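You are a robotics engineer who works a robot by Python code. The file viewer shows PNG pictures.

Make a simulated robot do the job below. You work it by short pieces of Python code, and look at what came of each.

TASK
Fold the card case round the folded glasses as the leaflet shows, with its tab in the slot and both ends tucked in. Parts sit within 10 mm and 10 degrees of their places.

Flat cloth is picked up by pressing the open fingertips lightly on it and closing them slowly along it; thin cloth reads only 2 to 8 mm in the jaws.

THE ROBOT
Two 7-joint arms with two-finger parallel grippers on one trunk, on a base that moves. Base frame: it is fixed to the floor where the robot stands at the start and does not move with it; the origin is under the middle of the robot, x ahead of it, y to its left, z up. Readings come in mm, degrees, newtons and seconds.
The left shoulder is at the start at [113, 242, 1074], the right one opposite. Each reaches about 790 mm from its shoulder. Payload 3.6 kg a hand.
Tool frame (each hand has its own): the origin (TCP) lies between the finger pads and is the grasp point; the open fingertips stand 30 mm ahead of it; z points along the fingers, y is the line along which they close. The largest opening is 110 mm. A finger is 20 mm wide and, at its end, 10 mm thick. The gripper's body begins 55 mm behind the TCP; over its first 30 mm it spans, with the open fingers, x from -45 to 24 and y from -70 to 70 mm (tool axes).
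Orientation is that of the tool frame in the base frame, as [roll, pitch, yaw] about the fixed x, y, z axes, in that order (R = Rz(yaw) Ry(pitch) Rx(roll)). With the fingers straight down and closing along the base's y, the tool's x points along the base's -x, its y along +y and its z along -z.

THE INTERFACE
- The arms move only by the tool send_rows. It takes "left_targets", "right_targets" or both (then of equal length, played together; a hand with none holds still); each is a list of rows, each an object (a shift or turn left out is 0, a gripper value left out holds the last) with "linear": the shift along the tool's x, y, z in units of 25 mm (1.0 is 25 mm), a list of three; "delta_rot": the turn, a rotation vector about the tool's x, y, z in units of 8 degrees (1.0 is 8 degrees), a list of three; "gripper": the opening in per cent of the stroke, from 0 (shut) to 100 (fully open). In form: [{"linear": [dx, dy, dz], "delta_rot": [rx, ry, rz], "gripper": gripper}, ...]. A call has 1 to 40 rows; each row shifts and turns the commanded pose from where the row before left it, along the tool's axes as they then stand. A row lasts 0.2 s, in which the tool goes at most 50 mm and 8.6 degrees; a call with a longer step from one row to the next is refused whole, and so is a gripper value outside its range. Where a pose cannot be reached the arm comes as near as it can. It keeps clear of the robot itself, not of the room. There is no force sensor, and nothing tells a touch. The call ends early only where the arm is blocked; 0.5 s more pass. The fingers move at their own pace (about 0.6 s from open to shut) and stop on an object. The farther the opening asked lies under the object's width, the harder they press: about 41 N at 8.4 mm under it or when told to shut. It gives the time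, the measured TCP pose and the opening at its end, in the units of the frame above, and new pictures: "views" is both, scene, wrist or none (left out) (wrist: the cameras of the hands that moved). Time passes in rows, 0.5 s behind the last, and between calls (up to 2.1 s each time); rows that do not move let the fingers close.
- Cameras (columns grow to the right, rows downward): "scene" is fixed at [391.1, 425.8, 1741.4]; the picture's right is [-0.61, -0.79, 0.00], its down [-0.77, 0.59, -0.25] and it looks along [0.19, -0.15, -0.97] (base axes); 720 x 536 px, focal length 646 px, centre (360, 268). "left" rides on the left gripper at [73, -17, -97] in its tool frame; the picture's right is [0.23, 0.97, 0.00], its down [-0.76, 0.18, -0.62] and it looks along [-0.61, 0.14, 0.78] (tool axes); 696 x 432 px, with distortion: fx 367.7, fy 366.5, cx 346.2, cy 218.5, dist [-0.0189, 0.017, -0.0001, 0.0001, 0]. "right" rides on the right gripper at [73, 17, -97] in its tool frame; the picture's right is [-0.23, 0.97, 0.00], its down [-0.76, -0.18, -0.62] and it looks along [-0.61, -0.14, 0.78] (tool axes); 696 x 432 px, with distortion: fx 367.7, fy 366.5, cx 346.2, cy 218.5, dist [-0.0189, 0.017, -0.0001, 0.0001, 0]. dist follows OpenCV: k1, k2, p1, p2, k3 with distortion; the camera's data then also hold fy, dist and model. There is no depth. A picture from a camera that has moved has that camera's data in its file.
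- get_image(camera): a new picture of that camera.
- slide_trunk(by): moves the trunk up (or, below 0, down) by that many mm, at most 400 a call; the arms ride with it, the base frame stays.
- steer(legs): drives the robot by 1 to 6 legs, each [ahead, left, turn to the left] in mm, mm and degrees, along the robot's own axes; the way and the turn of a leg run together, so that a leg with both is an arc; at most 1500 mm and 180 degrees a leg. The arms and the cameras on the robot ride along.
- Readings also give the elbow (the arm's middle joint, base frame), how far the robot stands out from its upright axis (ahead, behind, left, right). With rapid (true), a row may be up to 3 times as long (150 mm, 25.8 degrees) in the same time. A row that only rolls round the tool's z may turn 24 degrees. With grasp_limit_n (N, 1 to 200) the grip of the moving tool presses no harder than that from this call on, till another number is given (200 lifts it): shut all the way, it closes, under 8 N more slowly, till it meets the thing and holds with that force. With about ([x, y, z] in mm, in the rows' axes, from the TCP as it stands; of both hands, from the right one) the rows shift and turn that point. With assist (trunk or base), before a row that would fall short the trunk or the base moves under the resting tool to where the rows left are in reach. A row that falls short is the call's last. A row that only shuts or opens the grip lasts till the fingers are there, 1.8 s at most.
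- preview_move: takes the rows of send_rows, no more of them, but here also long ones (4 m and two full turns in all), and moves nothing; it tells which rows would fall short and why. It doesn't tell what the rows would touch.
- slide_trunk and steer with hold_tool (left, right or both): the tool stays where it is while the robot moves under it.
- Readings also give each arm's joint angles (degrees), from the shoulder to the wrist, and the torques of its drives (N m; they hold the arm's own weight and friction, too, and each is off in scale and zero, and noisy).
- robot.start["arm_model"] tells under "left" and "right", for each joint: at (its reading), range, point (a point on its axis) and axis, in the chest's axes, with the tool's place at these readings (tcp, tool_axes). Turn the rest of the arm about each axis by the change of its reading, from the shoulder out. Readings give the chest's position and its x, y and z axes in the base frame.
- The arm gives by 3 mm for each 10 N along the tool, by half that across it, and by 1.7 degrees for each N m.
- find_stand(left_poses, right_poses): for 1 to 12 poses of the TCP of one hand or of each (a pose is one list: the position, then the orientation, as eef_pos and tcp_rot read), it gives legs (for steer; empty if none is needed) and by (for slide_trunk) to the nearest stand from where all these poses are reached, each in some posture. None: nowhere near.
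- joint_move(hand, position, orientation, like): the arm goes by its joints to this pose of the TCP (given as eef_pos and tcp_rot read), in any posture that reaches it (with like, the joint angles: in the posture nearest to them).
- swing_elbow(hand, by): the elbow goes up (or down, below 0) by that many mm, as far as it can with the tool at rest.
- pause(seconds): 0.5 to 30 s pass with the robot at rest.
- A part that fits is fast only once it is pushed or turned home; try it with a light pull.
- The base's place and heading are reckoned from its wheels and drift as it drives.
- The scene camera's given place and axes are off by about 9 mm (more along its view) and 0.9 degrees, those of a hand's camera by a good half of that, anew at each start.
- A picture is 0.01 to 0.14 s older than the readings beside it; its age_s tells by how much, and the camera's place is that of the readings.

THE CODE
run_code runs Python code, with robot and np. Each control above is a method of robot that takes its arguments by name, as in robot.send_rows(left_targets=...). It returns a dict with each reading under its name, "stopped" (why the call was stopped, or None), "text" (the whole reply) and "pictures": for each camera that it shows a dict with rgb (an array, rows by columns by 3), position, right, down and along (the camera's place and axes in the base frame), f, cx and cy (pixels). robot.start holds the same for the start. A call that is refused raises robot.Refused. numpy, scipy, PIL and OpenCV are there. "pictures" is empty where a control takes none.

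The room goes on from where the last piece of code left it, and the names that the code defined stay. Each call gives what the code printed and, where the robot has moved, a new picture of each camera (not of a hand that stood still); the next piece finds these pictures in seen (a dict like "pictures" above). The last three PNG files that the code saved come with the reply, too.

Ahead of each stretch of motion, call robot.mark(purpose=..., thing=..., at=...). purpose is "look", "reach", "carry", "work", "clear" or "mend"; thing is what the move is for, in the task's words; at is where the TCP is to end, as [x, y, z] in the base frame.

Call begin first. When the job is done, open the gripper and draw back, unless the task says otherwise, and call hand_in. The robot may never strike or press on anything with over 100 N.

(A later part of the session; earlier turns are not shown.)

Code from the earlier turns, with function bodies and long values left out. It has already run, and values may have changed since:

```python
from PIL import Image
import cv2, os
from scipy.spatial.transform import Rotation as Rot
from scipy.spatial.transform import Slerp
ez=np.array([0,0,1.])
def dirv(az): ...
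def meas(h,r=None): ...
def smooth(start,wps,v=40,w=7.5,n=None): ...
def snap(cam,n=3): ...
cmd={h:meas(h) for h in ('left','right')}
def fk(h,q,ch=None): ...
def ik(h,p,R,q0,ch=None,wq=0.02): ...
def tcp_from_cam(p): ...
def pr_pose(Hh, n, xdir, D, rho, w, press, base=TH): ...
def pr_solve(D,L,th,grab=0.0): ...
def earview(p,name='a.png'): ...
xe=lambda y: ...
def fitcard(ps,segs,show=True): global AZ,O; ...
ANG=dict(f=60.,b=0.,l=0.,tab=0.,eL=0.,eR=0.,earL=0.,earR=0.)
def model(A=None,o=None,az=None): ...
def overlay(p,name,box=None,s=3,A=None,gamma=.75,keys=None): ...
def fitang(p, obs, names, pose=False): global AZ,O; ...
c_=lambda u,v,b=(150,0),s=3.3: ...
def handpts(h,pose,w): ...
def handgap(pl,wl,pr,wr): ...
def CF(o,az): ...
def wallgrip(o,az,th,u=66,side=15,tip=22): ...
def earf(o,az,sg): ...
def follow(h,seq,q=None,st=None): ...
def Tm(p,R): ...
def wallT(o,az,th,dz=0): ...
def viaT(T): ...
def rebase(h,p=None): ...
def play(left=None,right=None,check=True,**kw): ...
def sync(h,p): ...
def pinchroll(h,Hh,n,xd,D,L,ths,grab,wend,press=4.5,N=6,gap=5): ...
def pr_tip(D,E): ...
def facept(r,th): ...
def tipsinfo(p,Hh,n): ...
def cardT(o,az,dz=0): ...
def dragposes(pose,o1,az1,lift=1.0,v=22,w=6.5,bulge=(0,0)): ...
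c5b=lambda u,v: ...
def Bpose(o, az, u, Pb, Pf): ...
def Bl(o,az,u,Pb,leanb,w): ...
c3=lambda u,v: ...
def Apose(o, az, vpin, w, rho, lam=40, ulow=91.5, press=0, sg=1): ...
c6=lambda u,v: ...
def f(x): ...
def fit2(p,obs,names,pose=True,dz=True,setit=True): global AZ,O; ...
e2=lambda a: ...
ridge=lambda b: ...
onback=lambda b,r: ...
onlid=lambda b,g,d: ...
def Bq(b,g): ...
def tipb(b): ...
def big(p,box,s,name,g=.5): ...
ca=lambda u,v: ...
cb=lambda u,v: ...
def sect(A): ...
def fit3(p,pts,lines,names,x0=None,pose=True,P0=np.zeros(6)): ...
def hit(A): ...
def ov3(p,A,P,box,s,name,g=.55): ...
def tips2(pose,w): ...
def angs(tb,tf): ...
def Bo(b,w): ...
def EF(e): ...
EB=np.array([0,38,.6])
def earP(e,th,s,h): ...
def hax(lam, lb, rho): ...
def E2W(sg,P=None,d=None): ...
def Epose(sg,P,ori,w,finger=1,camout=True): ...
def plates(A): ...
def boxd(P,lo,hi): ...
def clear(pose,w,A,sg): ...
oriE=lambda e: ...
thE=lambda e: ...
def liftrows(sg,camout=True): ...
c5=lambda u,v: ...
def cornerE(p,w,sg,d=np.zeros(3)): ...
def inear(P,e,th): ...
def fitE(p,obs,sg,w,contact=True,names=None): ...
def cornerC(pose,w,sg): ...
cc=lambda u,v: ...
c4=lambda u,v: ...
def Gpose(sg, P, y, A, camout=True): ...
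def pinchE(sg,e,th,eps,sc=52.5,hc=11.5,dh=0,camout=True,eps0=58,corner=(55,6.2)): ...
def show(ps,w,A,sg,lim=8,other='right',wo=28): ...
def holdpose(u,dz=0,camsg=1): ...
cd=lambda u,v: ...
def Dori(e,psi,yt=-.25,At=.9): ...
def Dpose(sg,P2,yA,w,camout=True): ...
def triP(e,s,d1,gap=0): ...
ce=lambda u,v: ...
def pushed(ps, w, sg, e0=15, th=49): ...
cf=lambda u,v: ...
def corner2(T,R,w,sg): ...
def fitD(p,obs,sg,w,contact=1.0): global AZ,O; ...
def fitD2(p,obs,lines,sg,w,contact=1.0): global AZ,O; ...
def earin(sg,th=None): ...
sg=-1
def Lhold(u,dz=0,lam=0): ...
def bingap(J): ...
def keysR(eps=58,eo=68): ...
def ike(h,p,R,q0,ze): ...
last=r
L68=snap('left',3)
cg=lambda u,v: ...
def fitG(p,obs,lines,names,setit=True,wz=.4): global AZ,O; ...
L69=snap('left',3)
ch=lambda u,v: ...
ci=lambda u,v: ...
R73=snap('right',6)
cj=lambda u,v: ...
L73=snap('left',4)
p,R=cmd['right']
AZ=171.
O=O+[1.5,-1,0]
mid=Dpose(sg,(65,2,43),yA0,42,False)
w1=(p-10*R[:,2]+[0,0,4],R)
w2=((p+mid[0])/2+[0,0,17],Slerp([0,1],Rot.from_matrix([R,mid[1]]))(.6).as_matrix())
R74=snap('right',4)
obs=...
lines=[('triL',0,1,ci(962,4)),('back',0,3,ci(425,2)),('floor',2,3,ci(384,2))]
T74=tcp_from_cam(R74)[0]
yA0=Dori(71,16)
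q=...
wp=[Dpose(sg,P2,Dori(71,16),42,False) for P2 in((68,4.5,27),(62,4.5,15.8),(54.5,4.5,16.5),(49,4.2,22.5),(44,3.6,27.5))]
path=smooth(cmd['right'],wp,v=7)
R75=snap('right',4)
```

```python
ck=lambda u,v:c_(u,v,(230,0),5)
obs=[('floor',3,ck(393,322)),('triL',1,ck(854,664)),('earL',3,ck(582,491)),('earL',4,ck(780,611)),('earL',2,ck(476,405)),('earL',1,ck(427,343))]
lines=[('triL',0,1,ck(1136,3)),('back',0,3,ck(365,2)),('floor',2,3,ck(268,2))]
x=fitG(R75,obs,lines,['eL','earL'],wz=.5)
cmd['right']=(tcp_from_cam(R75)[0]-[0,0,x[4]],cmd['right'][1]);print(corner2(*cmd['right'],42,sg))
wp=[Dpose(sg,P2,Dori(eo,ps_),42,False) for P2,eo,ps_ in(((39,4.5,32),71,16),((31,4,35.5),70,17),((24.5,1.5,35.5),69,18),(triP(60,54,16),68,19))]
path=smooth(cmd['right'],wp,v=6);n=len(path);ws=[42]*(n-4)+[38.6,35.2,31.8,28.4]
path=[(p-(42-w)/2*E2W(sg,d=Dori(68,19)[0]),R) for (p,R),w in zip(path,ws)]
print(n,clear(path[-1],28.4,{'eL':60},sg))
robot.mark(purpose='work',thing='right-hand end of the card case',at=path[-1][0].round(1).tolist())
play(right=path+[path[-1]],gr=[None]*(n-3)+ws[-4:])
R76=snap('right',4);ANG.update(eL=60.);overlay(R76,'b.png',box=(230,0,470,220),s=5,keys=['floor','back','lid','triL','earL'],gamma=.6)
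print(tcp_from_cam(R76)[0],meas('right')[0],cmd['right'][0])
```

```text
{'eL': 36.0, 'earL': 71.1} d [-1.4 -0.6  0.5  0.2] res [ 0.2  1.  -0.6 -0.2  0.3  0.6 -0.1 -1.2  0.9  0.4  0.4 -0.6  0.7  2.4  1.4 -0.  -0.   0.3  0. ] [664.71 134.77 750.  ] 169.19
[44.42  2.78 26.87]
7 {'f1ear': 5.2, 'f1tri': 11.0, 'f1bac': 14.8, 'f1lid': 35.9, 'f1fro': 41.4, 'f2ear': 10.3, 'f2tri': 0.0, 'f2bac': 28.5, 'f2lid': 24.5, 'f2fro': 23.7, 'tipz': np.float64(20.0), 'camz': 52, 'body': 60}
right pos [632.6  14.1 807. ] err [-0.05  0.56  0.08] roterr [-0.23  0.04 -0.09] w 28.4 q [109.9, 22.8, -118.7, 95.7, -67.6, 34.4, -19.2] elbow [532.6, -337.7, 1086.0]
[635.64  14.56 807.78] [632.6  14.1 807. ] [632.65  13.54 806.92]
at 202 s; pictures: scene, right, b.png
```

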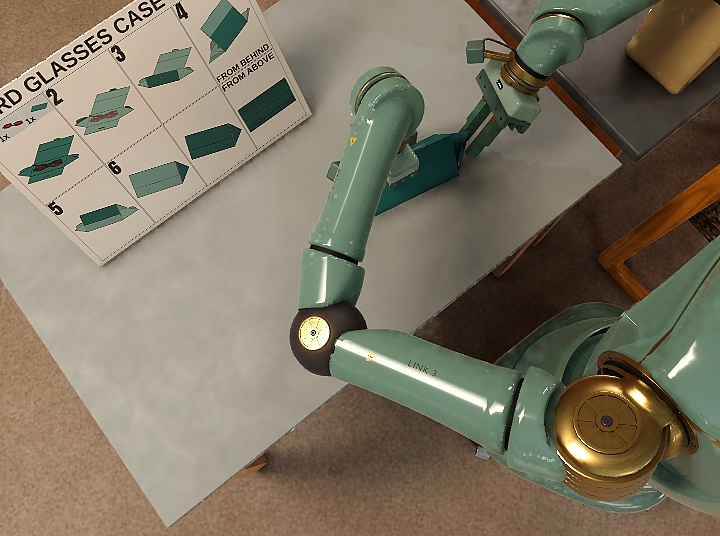

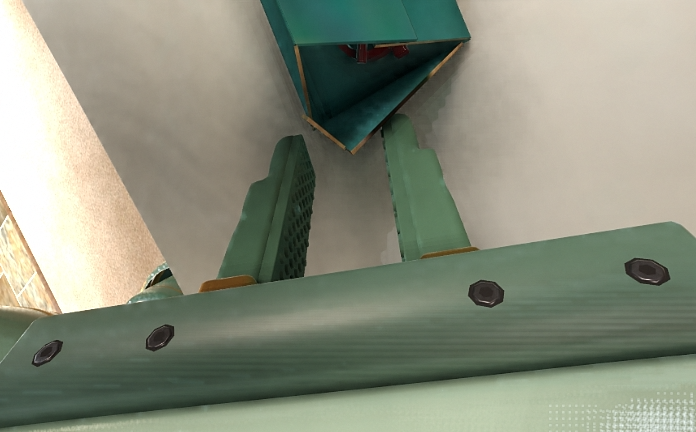

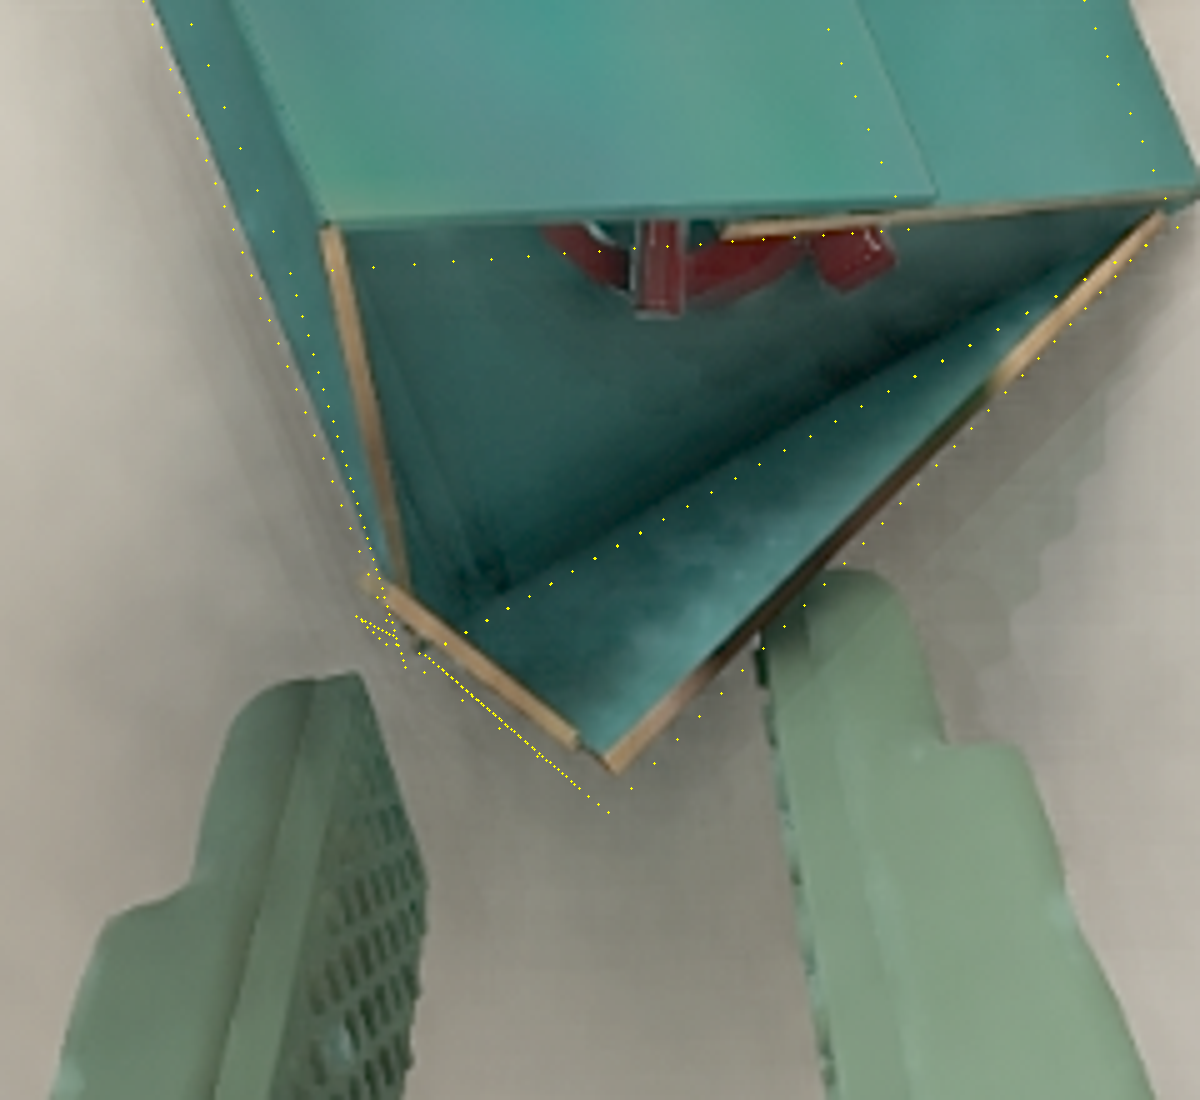

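```python
obs=[('back',3,ck(330,225)),('floor',0,ck(1197,192)),('triL',0,ck(1160,215)),('triL',1,ck(612,768)),('earL',4,ck(576,742)),('earL',3,ck(368,580)),('lid',3,ck(936,196))]
lines=[('back',2,3,ck(235,2)),('floor',2,3,ck(152,2)),('back',0,3,ck(400,580)),('floor',0,1,ck(1128,2))]
def state(p,obs,lines,w):
    x=fitG(p,obs,lines,['eL','earL'],wz=.5);T,R=tcp_from_cam(p);T=T-[0,0,x[4]];t,n,N=EF(ANG['eL'])
    P=corner2(T,R,w,sg);P1_=corner2(T,R,-w,sg);print('corner2',P.round(1),((P-EB)@np.array([t,n,N]).T).round(1),'corner1',P1_.round(1),inear(P1_,ANG['eL'],ANG['earL']),'ear',earin(sg),'f1bac',clear((T,R),w,{},sg)['f1bac']);return T
T=state(R76,obs,lines,28.4)
```

```text
{'eL': 61.9, 'earL': 69.5} d [ 3.   0.5  0.6 -0.2] res [-3.9  0.7  1.   1.1  1.9  0.2 -0.2 -2.7  0.7 -2.   3.8  2.6 -0.4 -0.3 -2.4  2.8 -0.1  0.9  0.1  0.   0.3 -0. ] [667.71 135.31 750.  ] 168.97
corner2 [19.5 -3.4 33.9] [ 54.1 -16.3   1.5] corner1 [13.8 22.7 43.6] [46.1 10.8  5.1] ear [(2.3, 0.9), (7.0, 3.9), (13.9, 3.0)] f1bac 14.4
at 202 s; pictures: none, as the robot has not moved
```

```python
cmd['right']=(T,cmd['right'][1])
seq=[(60.5,21,24.7),(60.8,24,21),(61.2,28,17.2)]
path=[Dpose(sg,triP(e,54,17),Dori(68,psi),w,False) for e,psi,w in seq]
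robot.mark(purpose='work',thing='ear of the right-hand end of the card case',at=path[-1][0].round(1).tolist())
play(right=path+[path[-1]],gr=[None]+[s[2] for s in seq])
R77=snap('right',6);ANG.update(eL=62.,earL=105.);overlay(R77,'b.png',box=(230,0,470,220),s=5,keys=['floor','back','lid','triL','earL'],gamma=.6)
print(tcp_from_cam(R77)[0],meas('right')[0],cmd['right'][0])
```

```text
right pos [637.   14.9 807.5] err [-2.87 -0.97  0.38] roterr [0.03 0.08 0.05] w 17.5 q [114.9, 19.4, -123.9, 96.0, -66.0, 32.0, -7.1] elbow [539.6, -320.4, 1109.3]
[639.    14.57 808.05] [637.   14.9 807.5] [639.87  15.87 807.12]
at 203 s; pictures: scene, right, b.png
```

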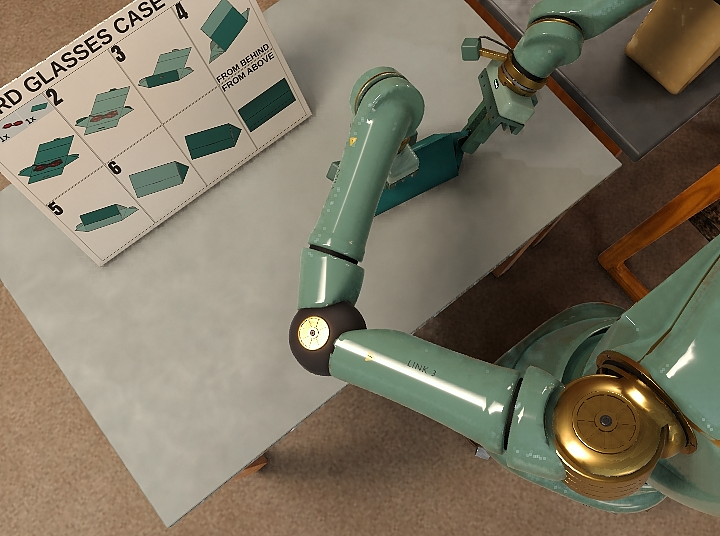

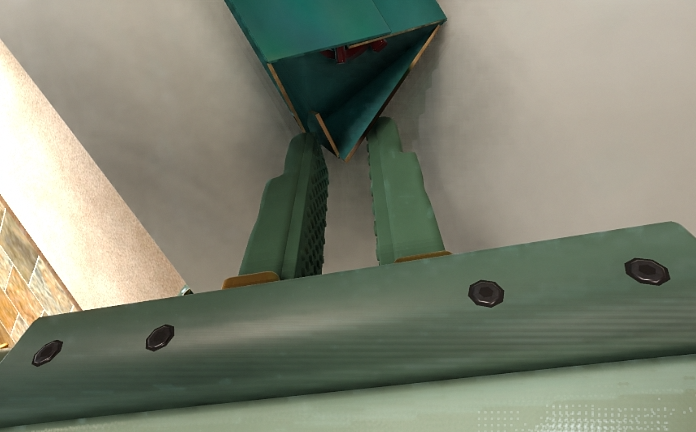

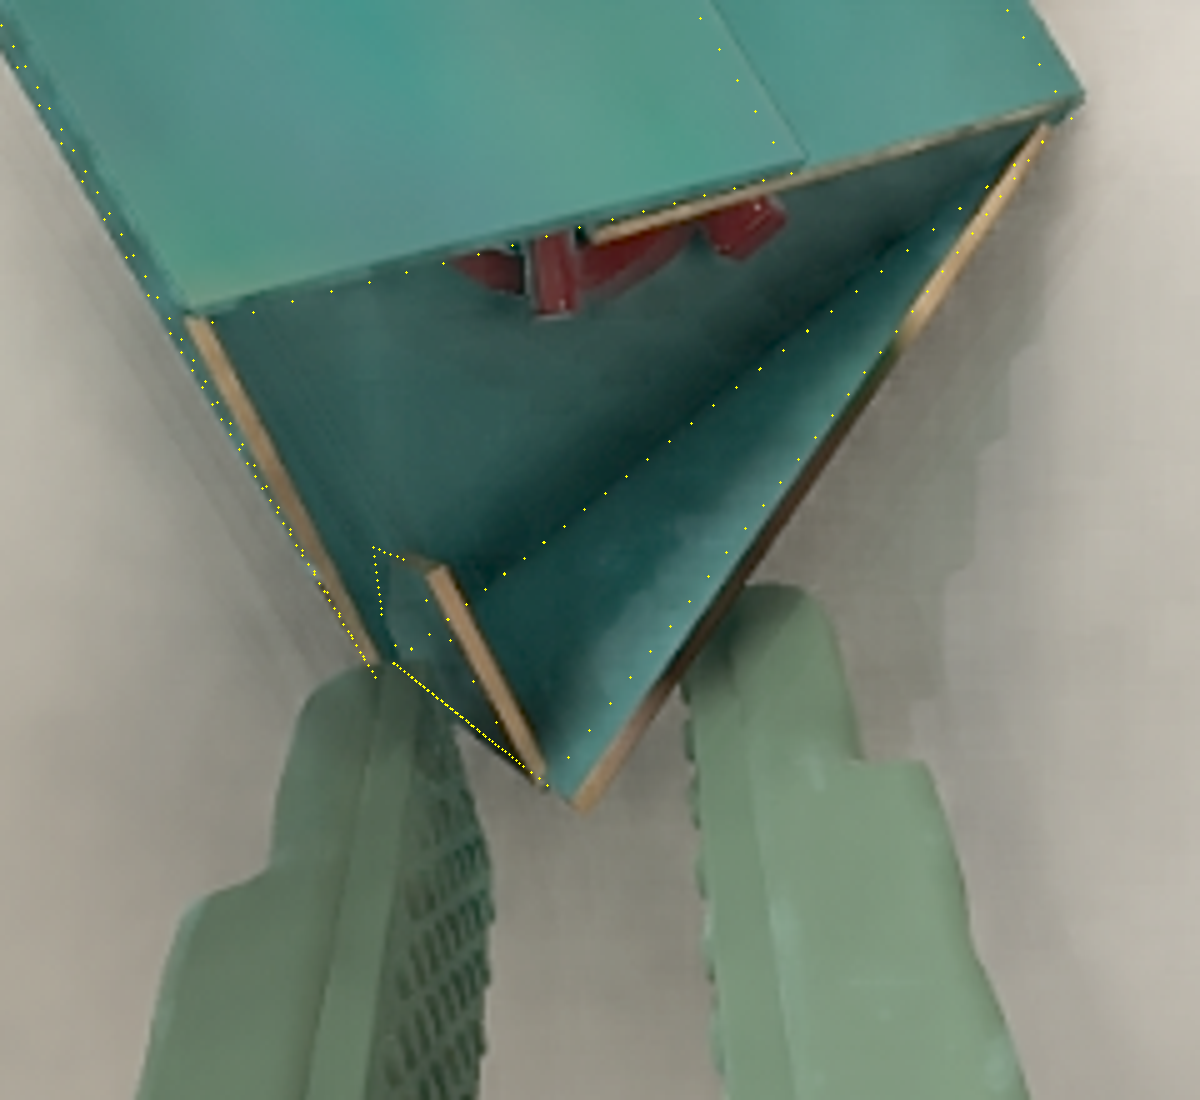

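```python
obs=[('back',3,ck(195,317)),('floor',0,ck(1080,98)),('triL',0,ck(1045,129)),('triL',1,ck(580,806)),('earL',4,ck(540,782)),('earL',3,ck(437,570)),('lid',3,ck(805,164))]
lines=[('back',2,3,ck(12,20)),('back',0,3,ck(372,660)),('floor',0,1,ck(1020,2))]
T=state(R77,obs,lines,17.2);cmd['right']=(T,cmd['right'][1])
d0=-((corner2(*cmd['right'],17.2,sg)-EB)@EF(ANG['eL'])[1]);d1=min(d0+1.5,17.5);print(d0,d1)
path=[Dpose(sg,triP(e,54,d),Dori(eo,28),17.2,False) for e,d,eo in[(62.5,d1,68),(66,d1,69),(70,d1,71),(73,d1,72.5),(74.5,d1,73)]]
print(clear(path[-1],17.2,{'eL':75.5,'earL':105},sg),handgap(meas('left'),28,path[-1],17))
robot.mark(purpose='work',thing='ear under the back wall of the card case',at=path[-1][0].round(1).tolist())
play(right=path)
R78=snap('right',6);ANG.update(eL=75.,earL=103.);overlay(R78,'b.png',box=(230,0,470,220),s=5,keys=['floor','back','lid','triL','earL'],gamma=.6)
```

```text
{'eL': 59.7, 'earL': 106.8} d [ 1.3  0.1 -0.3 -0.2] res [-2.8  0.2  0.2  2.3  1.3  0.8  0.6 -0.8  2.  -1.4 -0.1 -0.2 -0.6 -0.4 -0.1 -0.8  0.2  0.   0.  -0.2 -0. ] [669.01 135.44 750.  ] 168.74
corner2 [20.8 -2.4 34.9] [ 54.9 -14.7   0.6] corner1 [14.9 12.5 41.2] [49.6  7.4  1. ] ear [(1.3, -3.4), (5.5, -5.3), (13.0, -6.3)] f1bac 12.0
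14.725220885222425 16.225220885222427
{'f1ear': -0.2, 'f1tri': 0.5, 'f1bac': 2.1, 'f1lid': 20.0, 'f1fro': 27.8, 'f2ear': 11.1, 'f2tri': 0.7, 'f2bac': 21.7, 'f2lid': 17.5, 'f2fro': 16.6, 'tipz': np.float64(26.8), 'camz': 70, 'body': 60} 67.5
right pos [640.   27.5 811. ] err [-2.03  1.31 -1.71] roterr [-0.01  0.29 -0.09] w 17.6 q [117.3, 14.4, -125.0, 92.9, -66.0, 36.3, -4.6] elbow [539.8, -292.2, 1122.4]
at 204 s; pictures: scene, right, b.png
```

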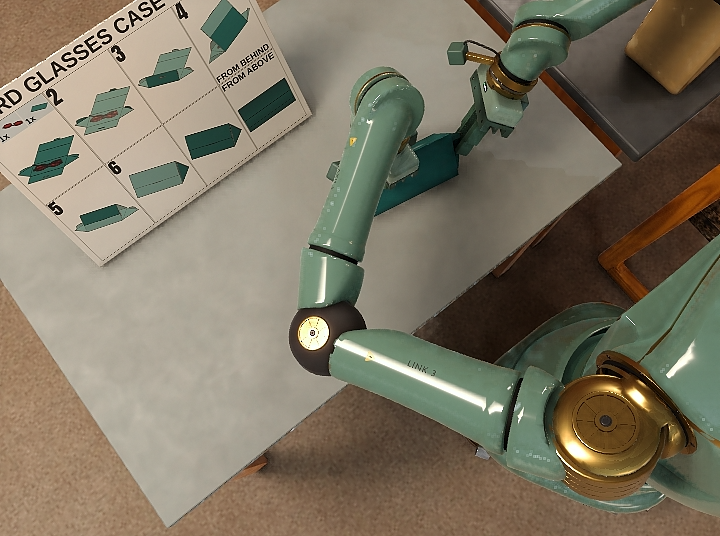

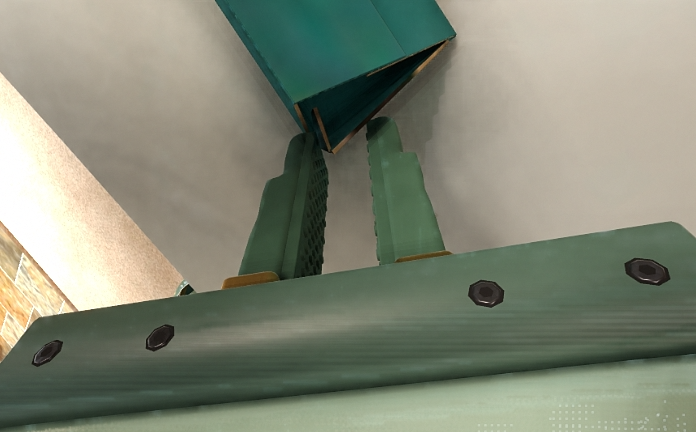

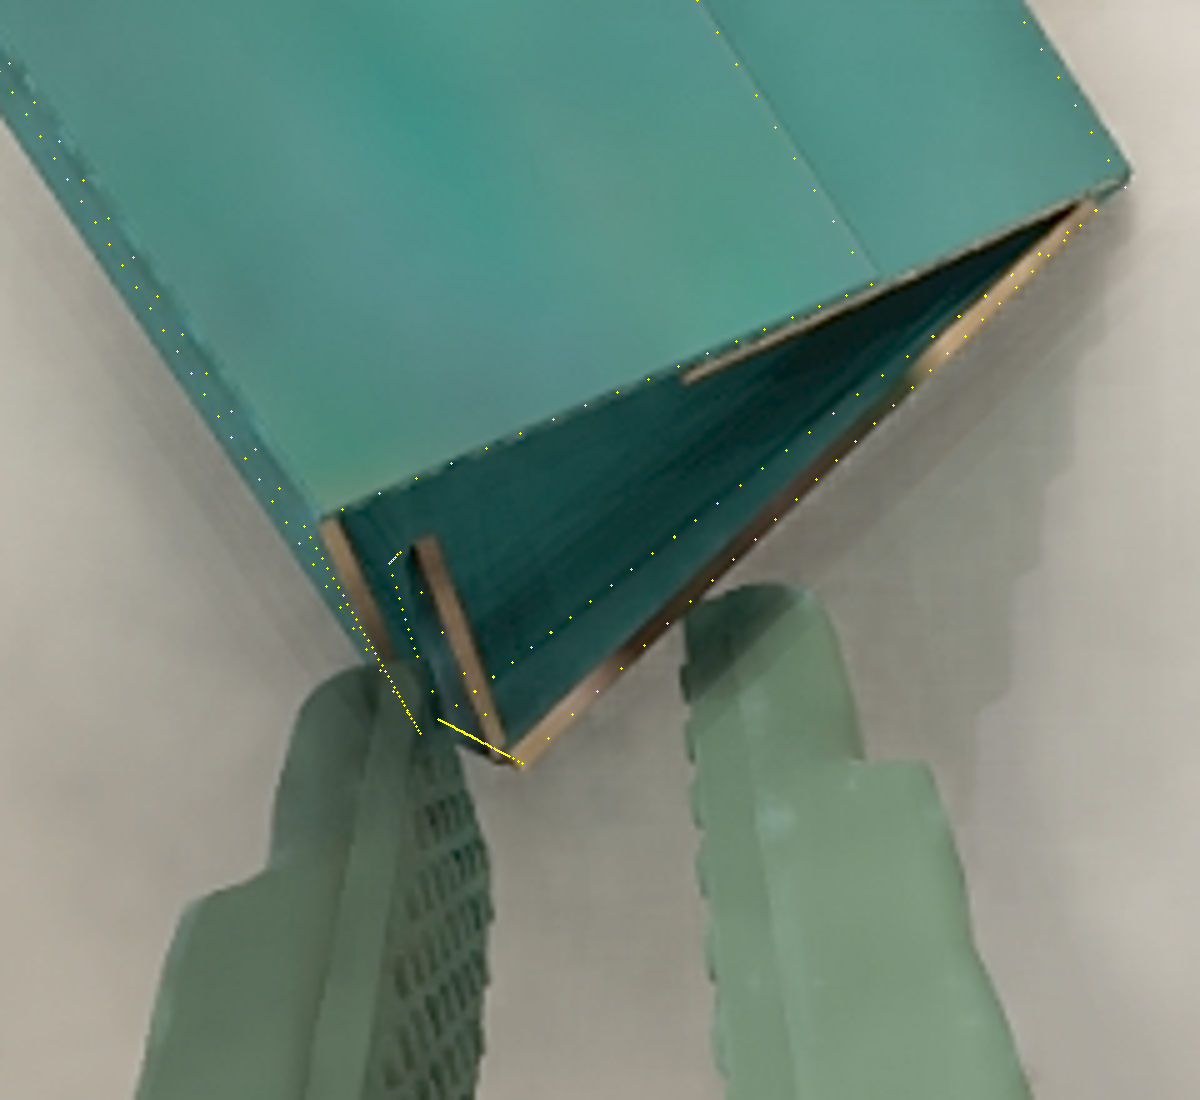

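```python
obs=[('back',3,ck(328,520)),('floor',0,ck(1128,180)),('triL',0,ck(1092,203)),('triL',1,ck(517,763)),('earL',4,ck(500,757)),('earL',3,ck(425,542)),('lid',3,ck(878,277))]
lines=[('back',2,3,ck(20,70)),('back',0,3,ck(390,650)),('floor',0,1,ck(1026,2)),('floor',2,3,ck(2,117))]
T=state(R78,obs,lines,17.2);print(earin(sg,90))
```

```text
{'eL': 75.7, 'earL': 108.7} d [-1.2 -0.3  0.2  1.1] res [-3.   1.7  0.2 -0.   1.5  0.1  2.2 -1.8  2.6 -1.6 -0.2 -0.6 -0.1  0.4 -1.6  1.8  1.7  2.6 -0.  -0.   0.1  0. ] [667.86 135.1  750.  ] 169.87
corner2 [ 9.9 -1.7 36.2] [ 51.9 -15.7   0.8] corner1 [ 3.1 13.  42. ] [47.9  7.2  0.7] ear [(-3.1, -3.7), (-5.1, -5.8), (-1.5, -6.0)] f1bac 1.0
[(-3.0, -1.4), (-5.1, -0.9), (-1.4, -1.2)]
at 204 s; pictures: none, as the robot has not moved
```

```python
cmd['right']=(T,cmd['right'][1])
seq=[(75.5,20.6),(75.5,24),(76,27.5),(78,31),(82,34.5),(86,34.5),(89.5,34.5),(92,34.5),(93,34.5)]
yA=Dori(73,28);path=[Dpose(sg,triP(e,53.5,15),yA,w,False) for e,w in seq]
print([clear(ps,w,{'eL':e,'earL':88},sg)['f1bac'] for ps,(e,w) in zip(path,seq)],handgap(meas('left'),28,path[-1],34))
robot.mark(purpose='work',thing='right-hand end of the card case, tucked in',at=path[-1][0].round(1).tolist())
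play(right=path,gr=[None]+[s[1] for s in seq[:5]])
R79=snap('right',6);ANG.update(eL=90.,earL=86.);overlay(R79,'b.png',box=(250,0,500,220),s=5,keys=['floor','back','lid','triL','earL'],gamma=.6)
```

```text
[2.1, 3.4, 6.5, 9.8, 13.3, 13.5, 13.5, 13.5, 13.5] 50.9
right pos [635.1  40.7 815.9] err [-2.01 -1.45 -1.45] roterr [-0.29  0.28 -0.29] w 35.2 q [117.9, 12.4, -124.3, 92.4, -65.9, 37.3, -4.0] elbow [541.8, -283.9, 1123.5]
at 206 s; pictures: scene, right, b.png
```

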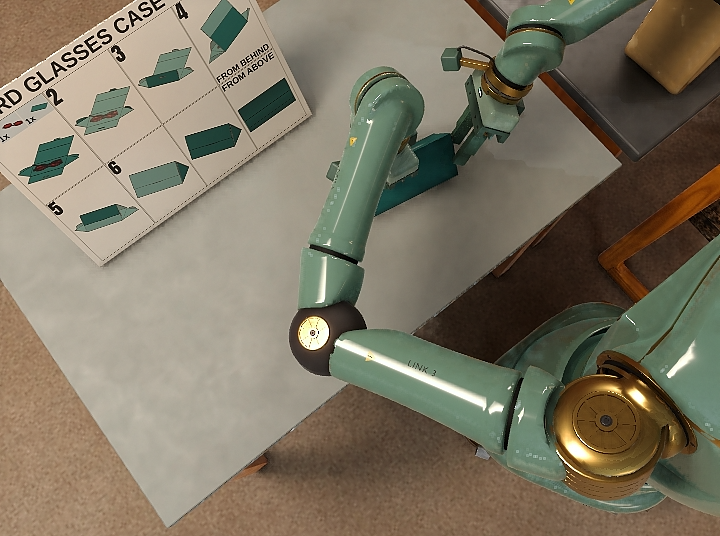

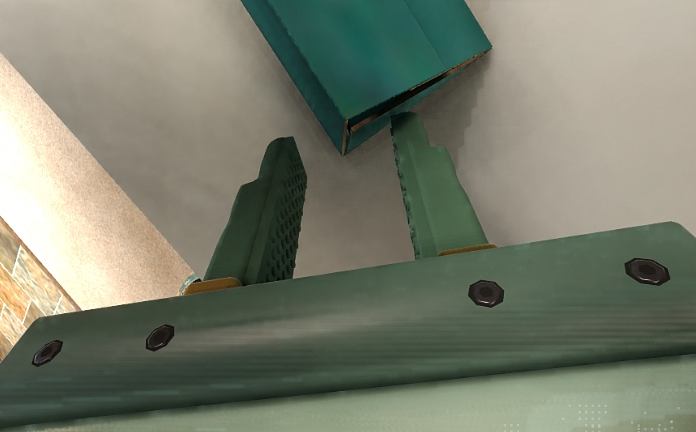

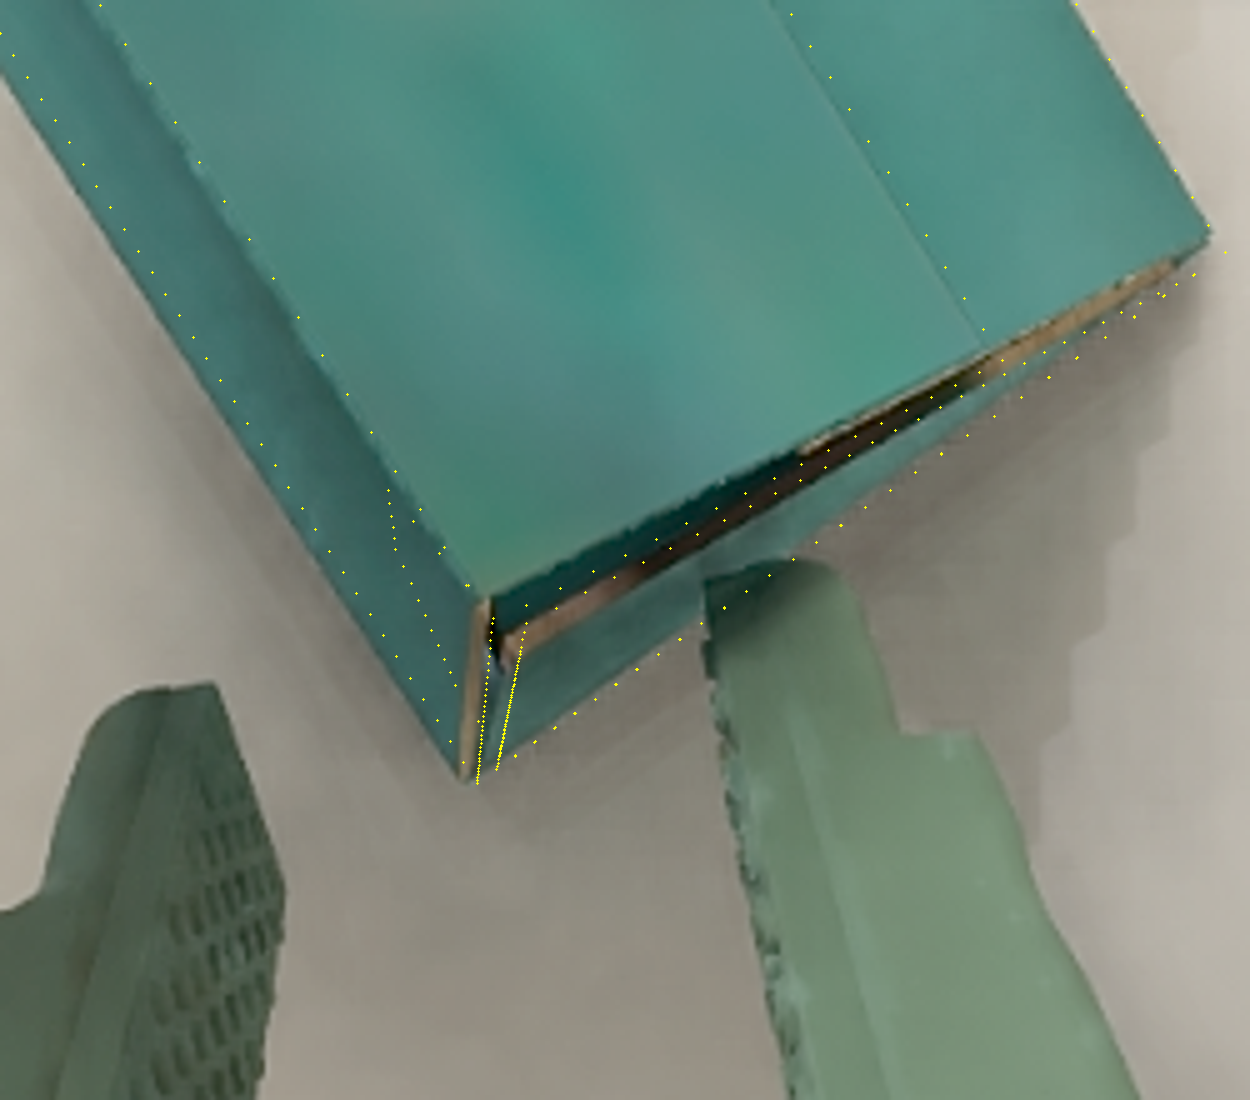

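```python
cl=lambda u,v:c_(u,v,(250,0),5)
obs=[('back',3,cl(484,601)),('floor',0,cl(1209,238)),('triL',0,cl(1175,262)),('triL',1,cl(508,646)),('floor',3,cl(465,778)),('lid',3,cl(985,348))]
lines=[('floor',0,1,cl(1072,2)),('floor',2,3,cl(2,72))]
x=fitG(R79,obs,lines,['eL'],wz=.5)
p,R=cmd['right'];U=dirv(AZ-90)
path=smooth(cmd['right'],[(p-20*U+8*ez,R)],v=9)
robot.mark(purpose='clear',thing='right-hand end of the card case',at=path[-1][0].round(1).tolist())
play(right=path)
R80=snap('right',6);big(R80,(250,0,500,220),5,'b.png',.6);L80=snap('left',6);big(L80,(270,0,480,100),6,'a.png',.6)
```

```text
{'eL': 88.4} d [-0.9  1.4  0.9  0.5] res [-2.9  1.9  0.1 -0.   0.6 -0.3  2.7 -1.8  0.3  0.3 -0.  -0.4  1.2  0.9 -0.   0.   0.4  0. ] [666.96 136.51 750.  ] 170.39
right pos [630.6  22.5 824.9] err [-3.17  0.07 -0.45] roterr [-0.07  0.08  0.01] w 35.0 q [119.4, 15.8, -124.6, 95.9, -66.3, 37.3, -4.6] elbow [536.4, -303.2, 1132.8]
at 208 s; pictures: scene, right, b.png, a.png
```

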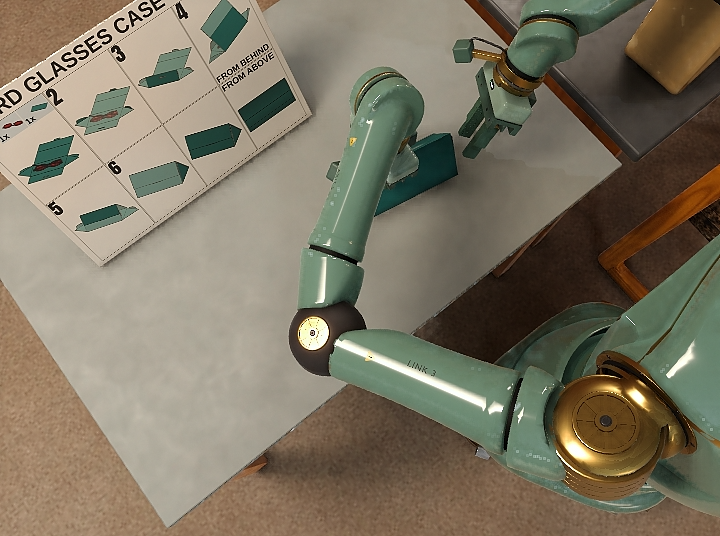

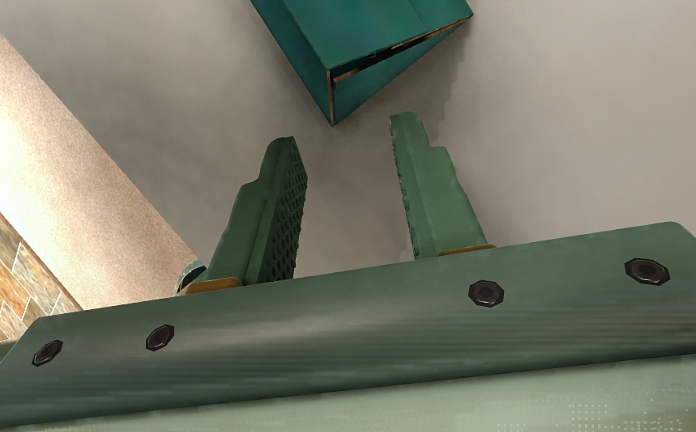

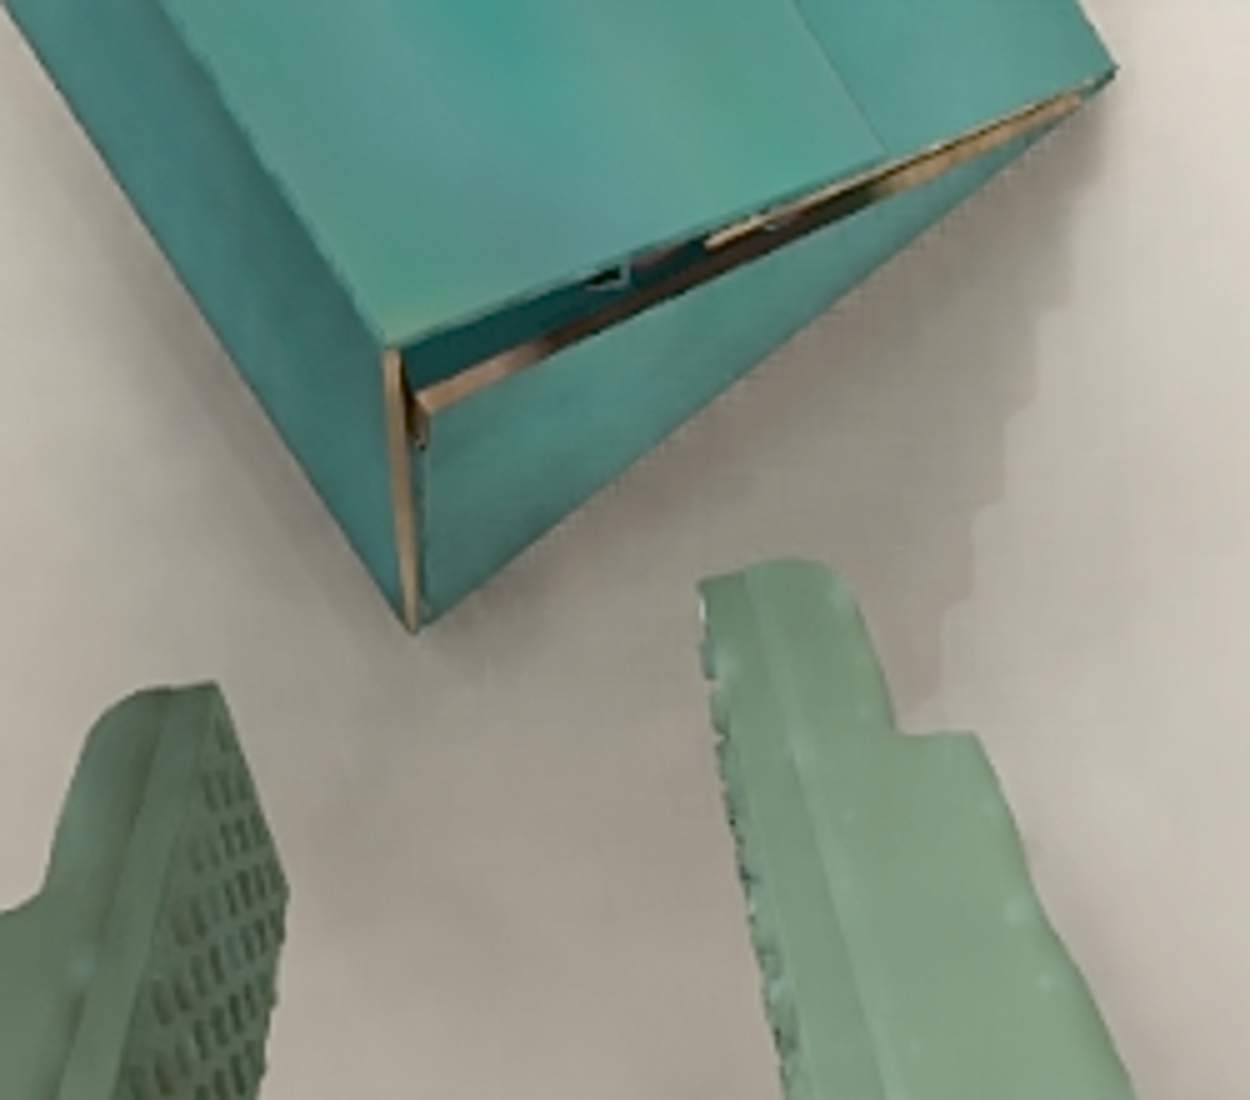

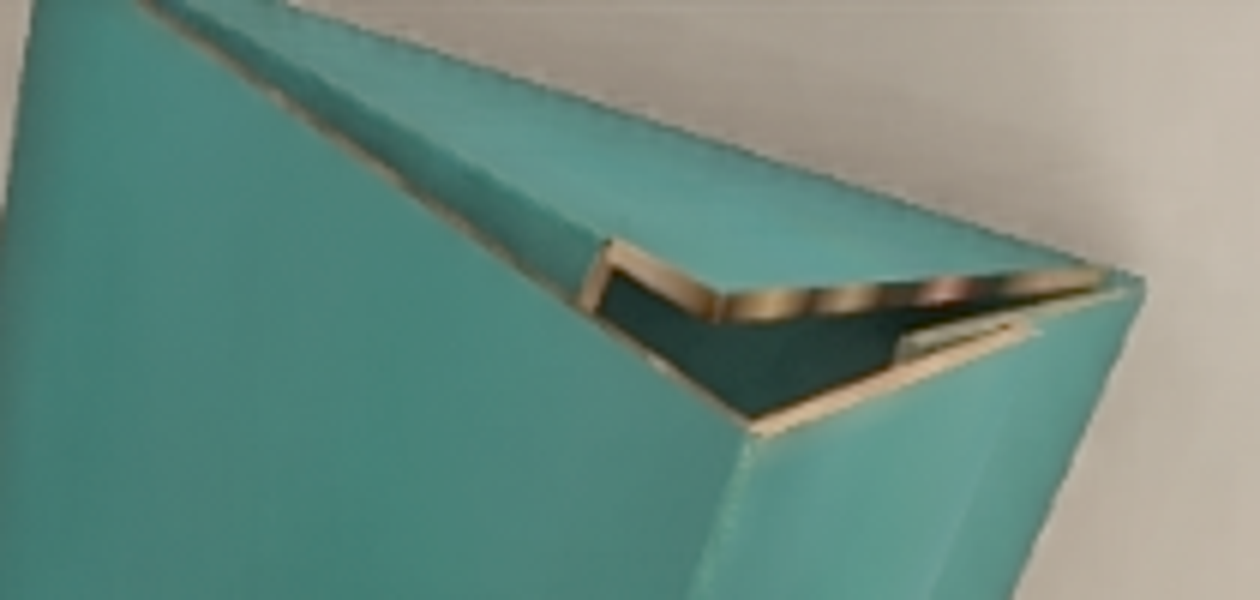

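```python
robot.pause(seconds=10)
R81=snap('right',6);L81=snap('left',6)
def shift(a_,b_,c,h=9):
    g=lambda p:cv2.GaussianBlur(p['rgb'].astype(np.float32).mean(2),(0,0),.7)
    A_=g(a_)[c[1]-h:c[1]+h,c[0]-h:c[0]+h].copy();B_=g(b_)[c[1]-h:c[1]+h,c[0]-h:c[0]+h].copy()
    return cv2.findTransformECC(A_,B_,np.eye(2,3,dtype=np.float32),cv2.MOTION_TRANSLATION,(3,200,1e-6),None,1)[1][:,2].round(2)
print('first end: apex',shift(L80,L81,(389,50),8),'ridge',shift(L80,L81,(396,72),8))
print('second end: apex',shift(R80,R81,(345,78),6),'ridge',shift(R80,R81,(329,66),5))
ims=[]
for p,(u,v) in ((L68,(383,65)),(L69,(386,70)),(L73,(398,73)),(L80,(396,72)),(L81,(396,72))):
    ims.append(np.array(Image.fromarray((255*(p['rgb']/255.)**.6).astype(np.uint8)).crop((u-35,v-42,u+15,v+8)).resize((500,500),Image.BICUBIC)))
Image.fromarray(np.vstack([np.hstack(ims[:3]),np.hstack(ims[3:]+[ims[0]*0])])).save('a.png')
```

```text
first end: apex [-0.69 -0.4 ] ridge [-0.54 -0.15]
second end: apex [ 5.27 -1.93] ridge [ 2.64 -1.25]
at 218 s; pictures: scene, a.png
```

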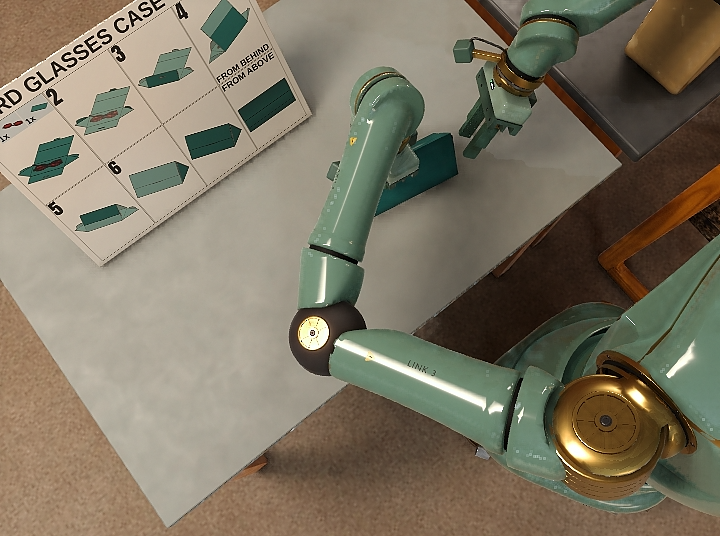

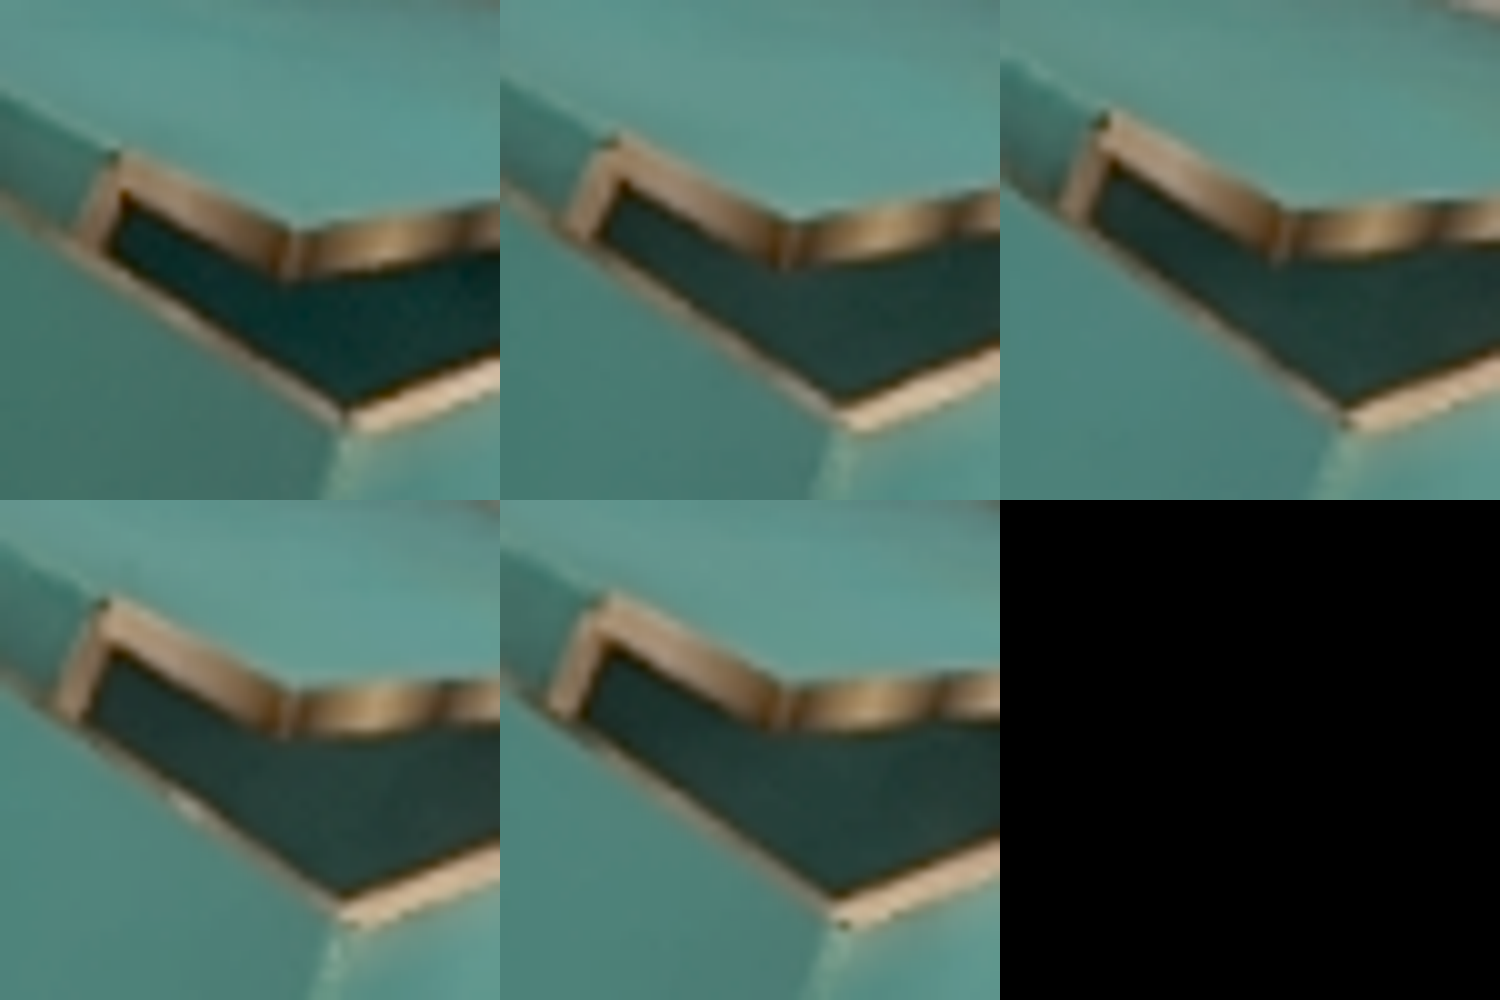

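```python
ims=[]
for p,(u,v) in ((R79,(347,120)),(R80,(328,69)),(R81,(328,69))):
    ims.append(np.array(Image.fromarray((255*(p['rgb']/255.)**.6).astype(np.uint8)).crop((u-12,v-18,u+38,v+32)).resize((500,500),Image.BICUBIC)))
Image.fromarray(np.hstack(ims)).save('a.png')
big(R81,(250,0,500,220),5,'b.png',.6)
```

```text
at 218 s; pictures: a.png, b.png
```

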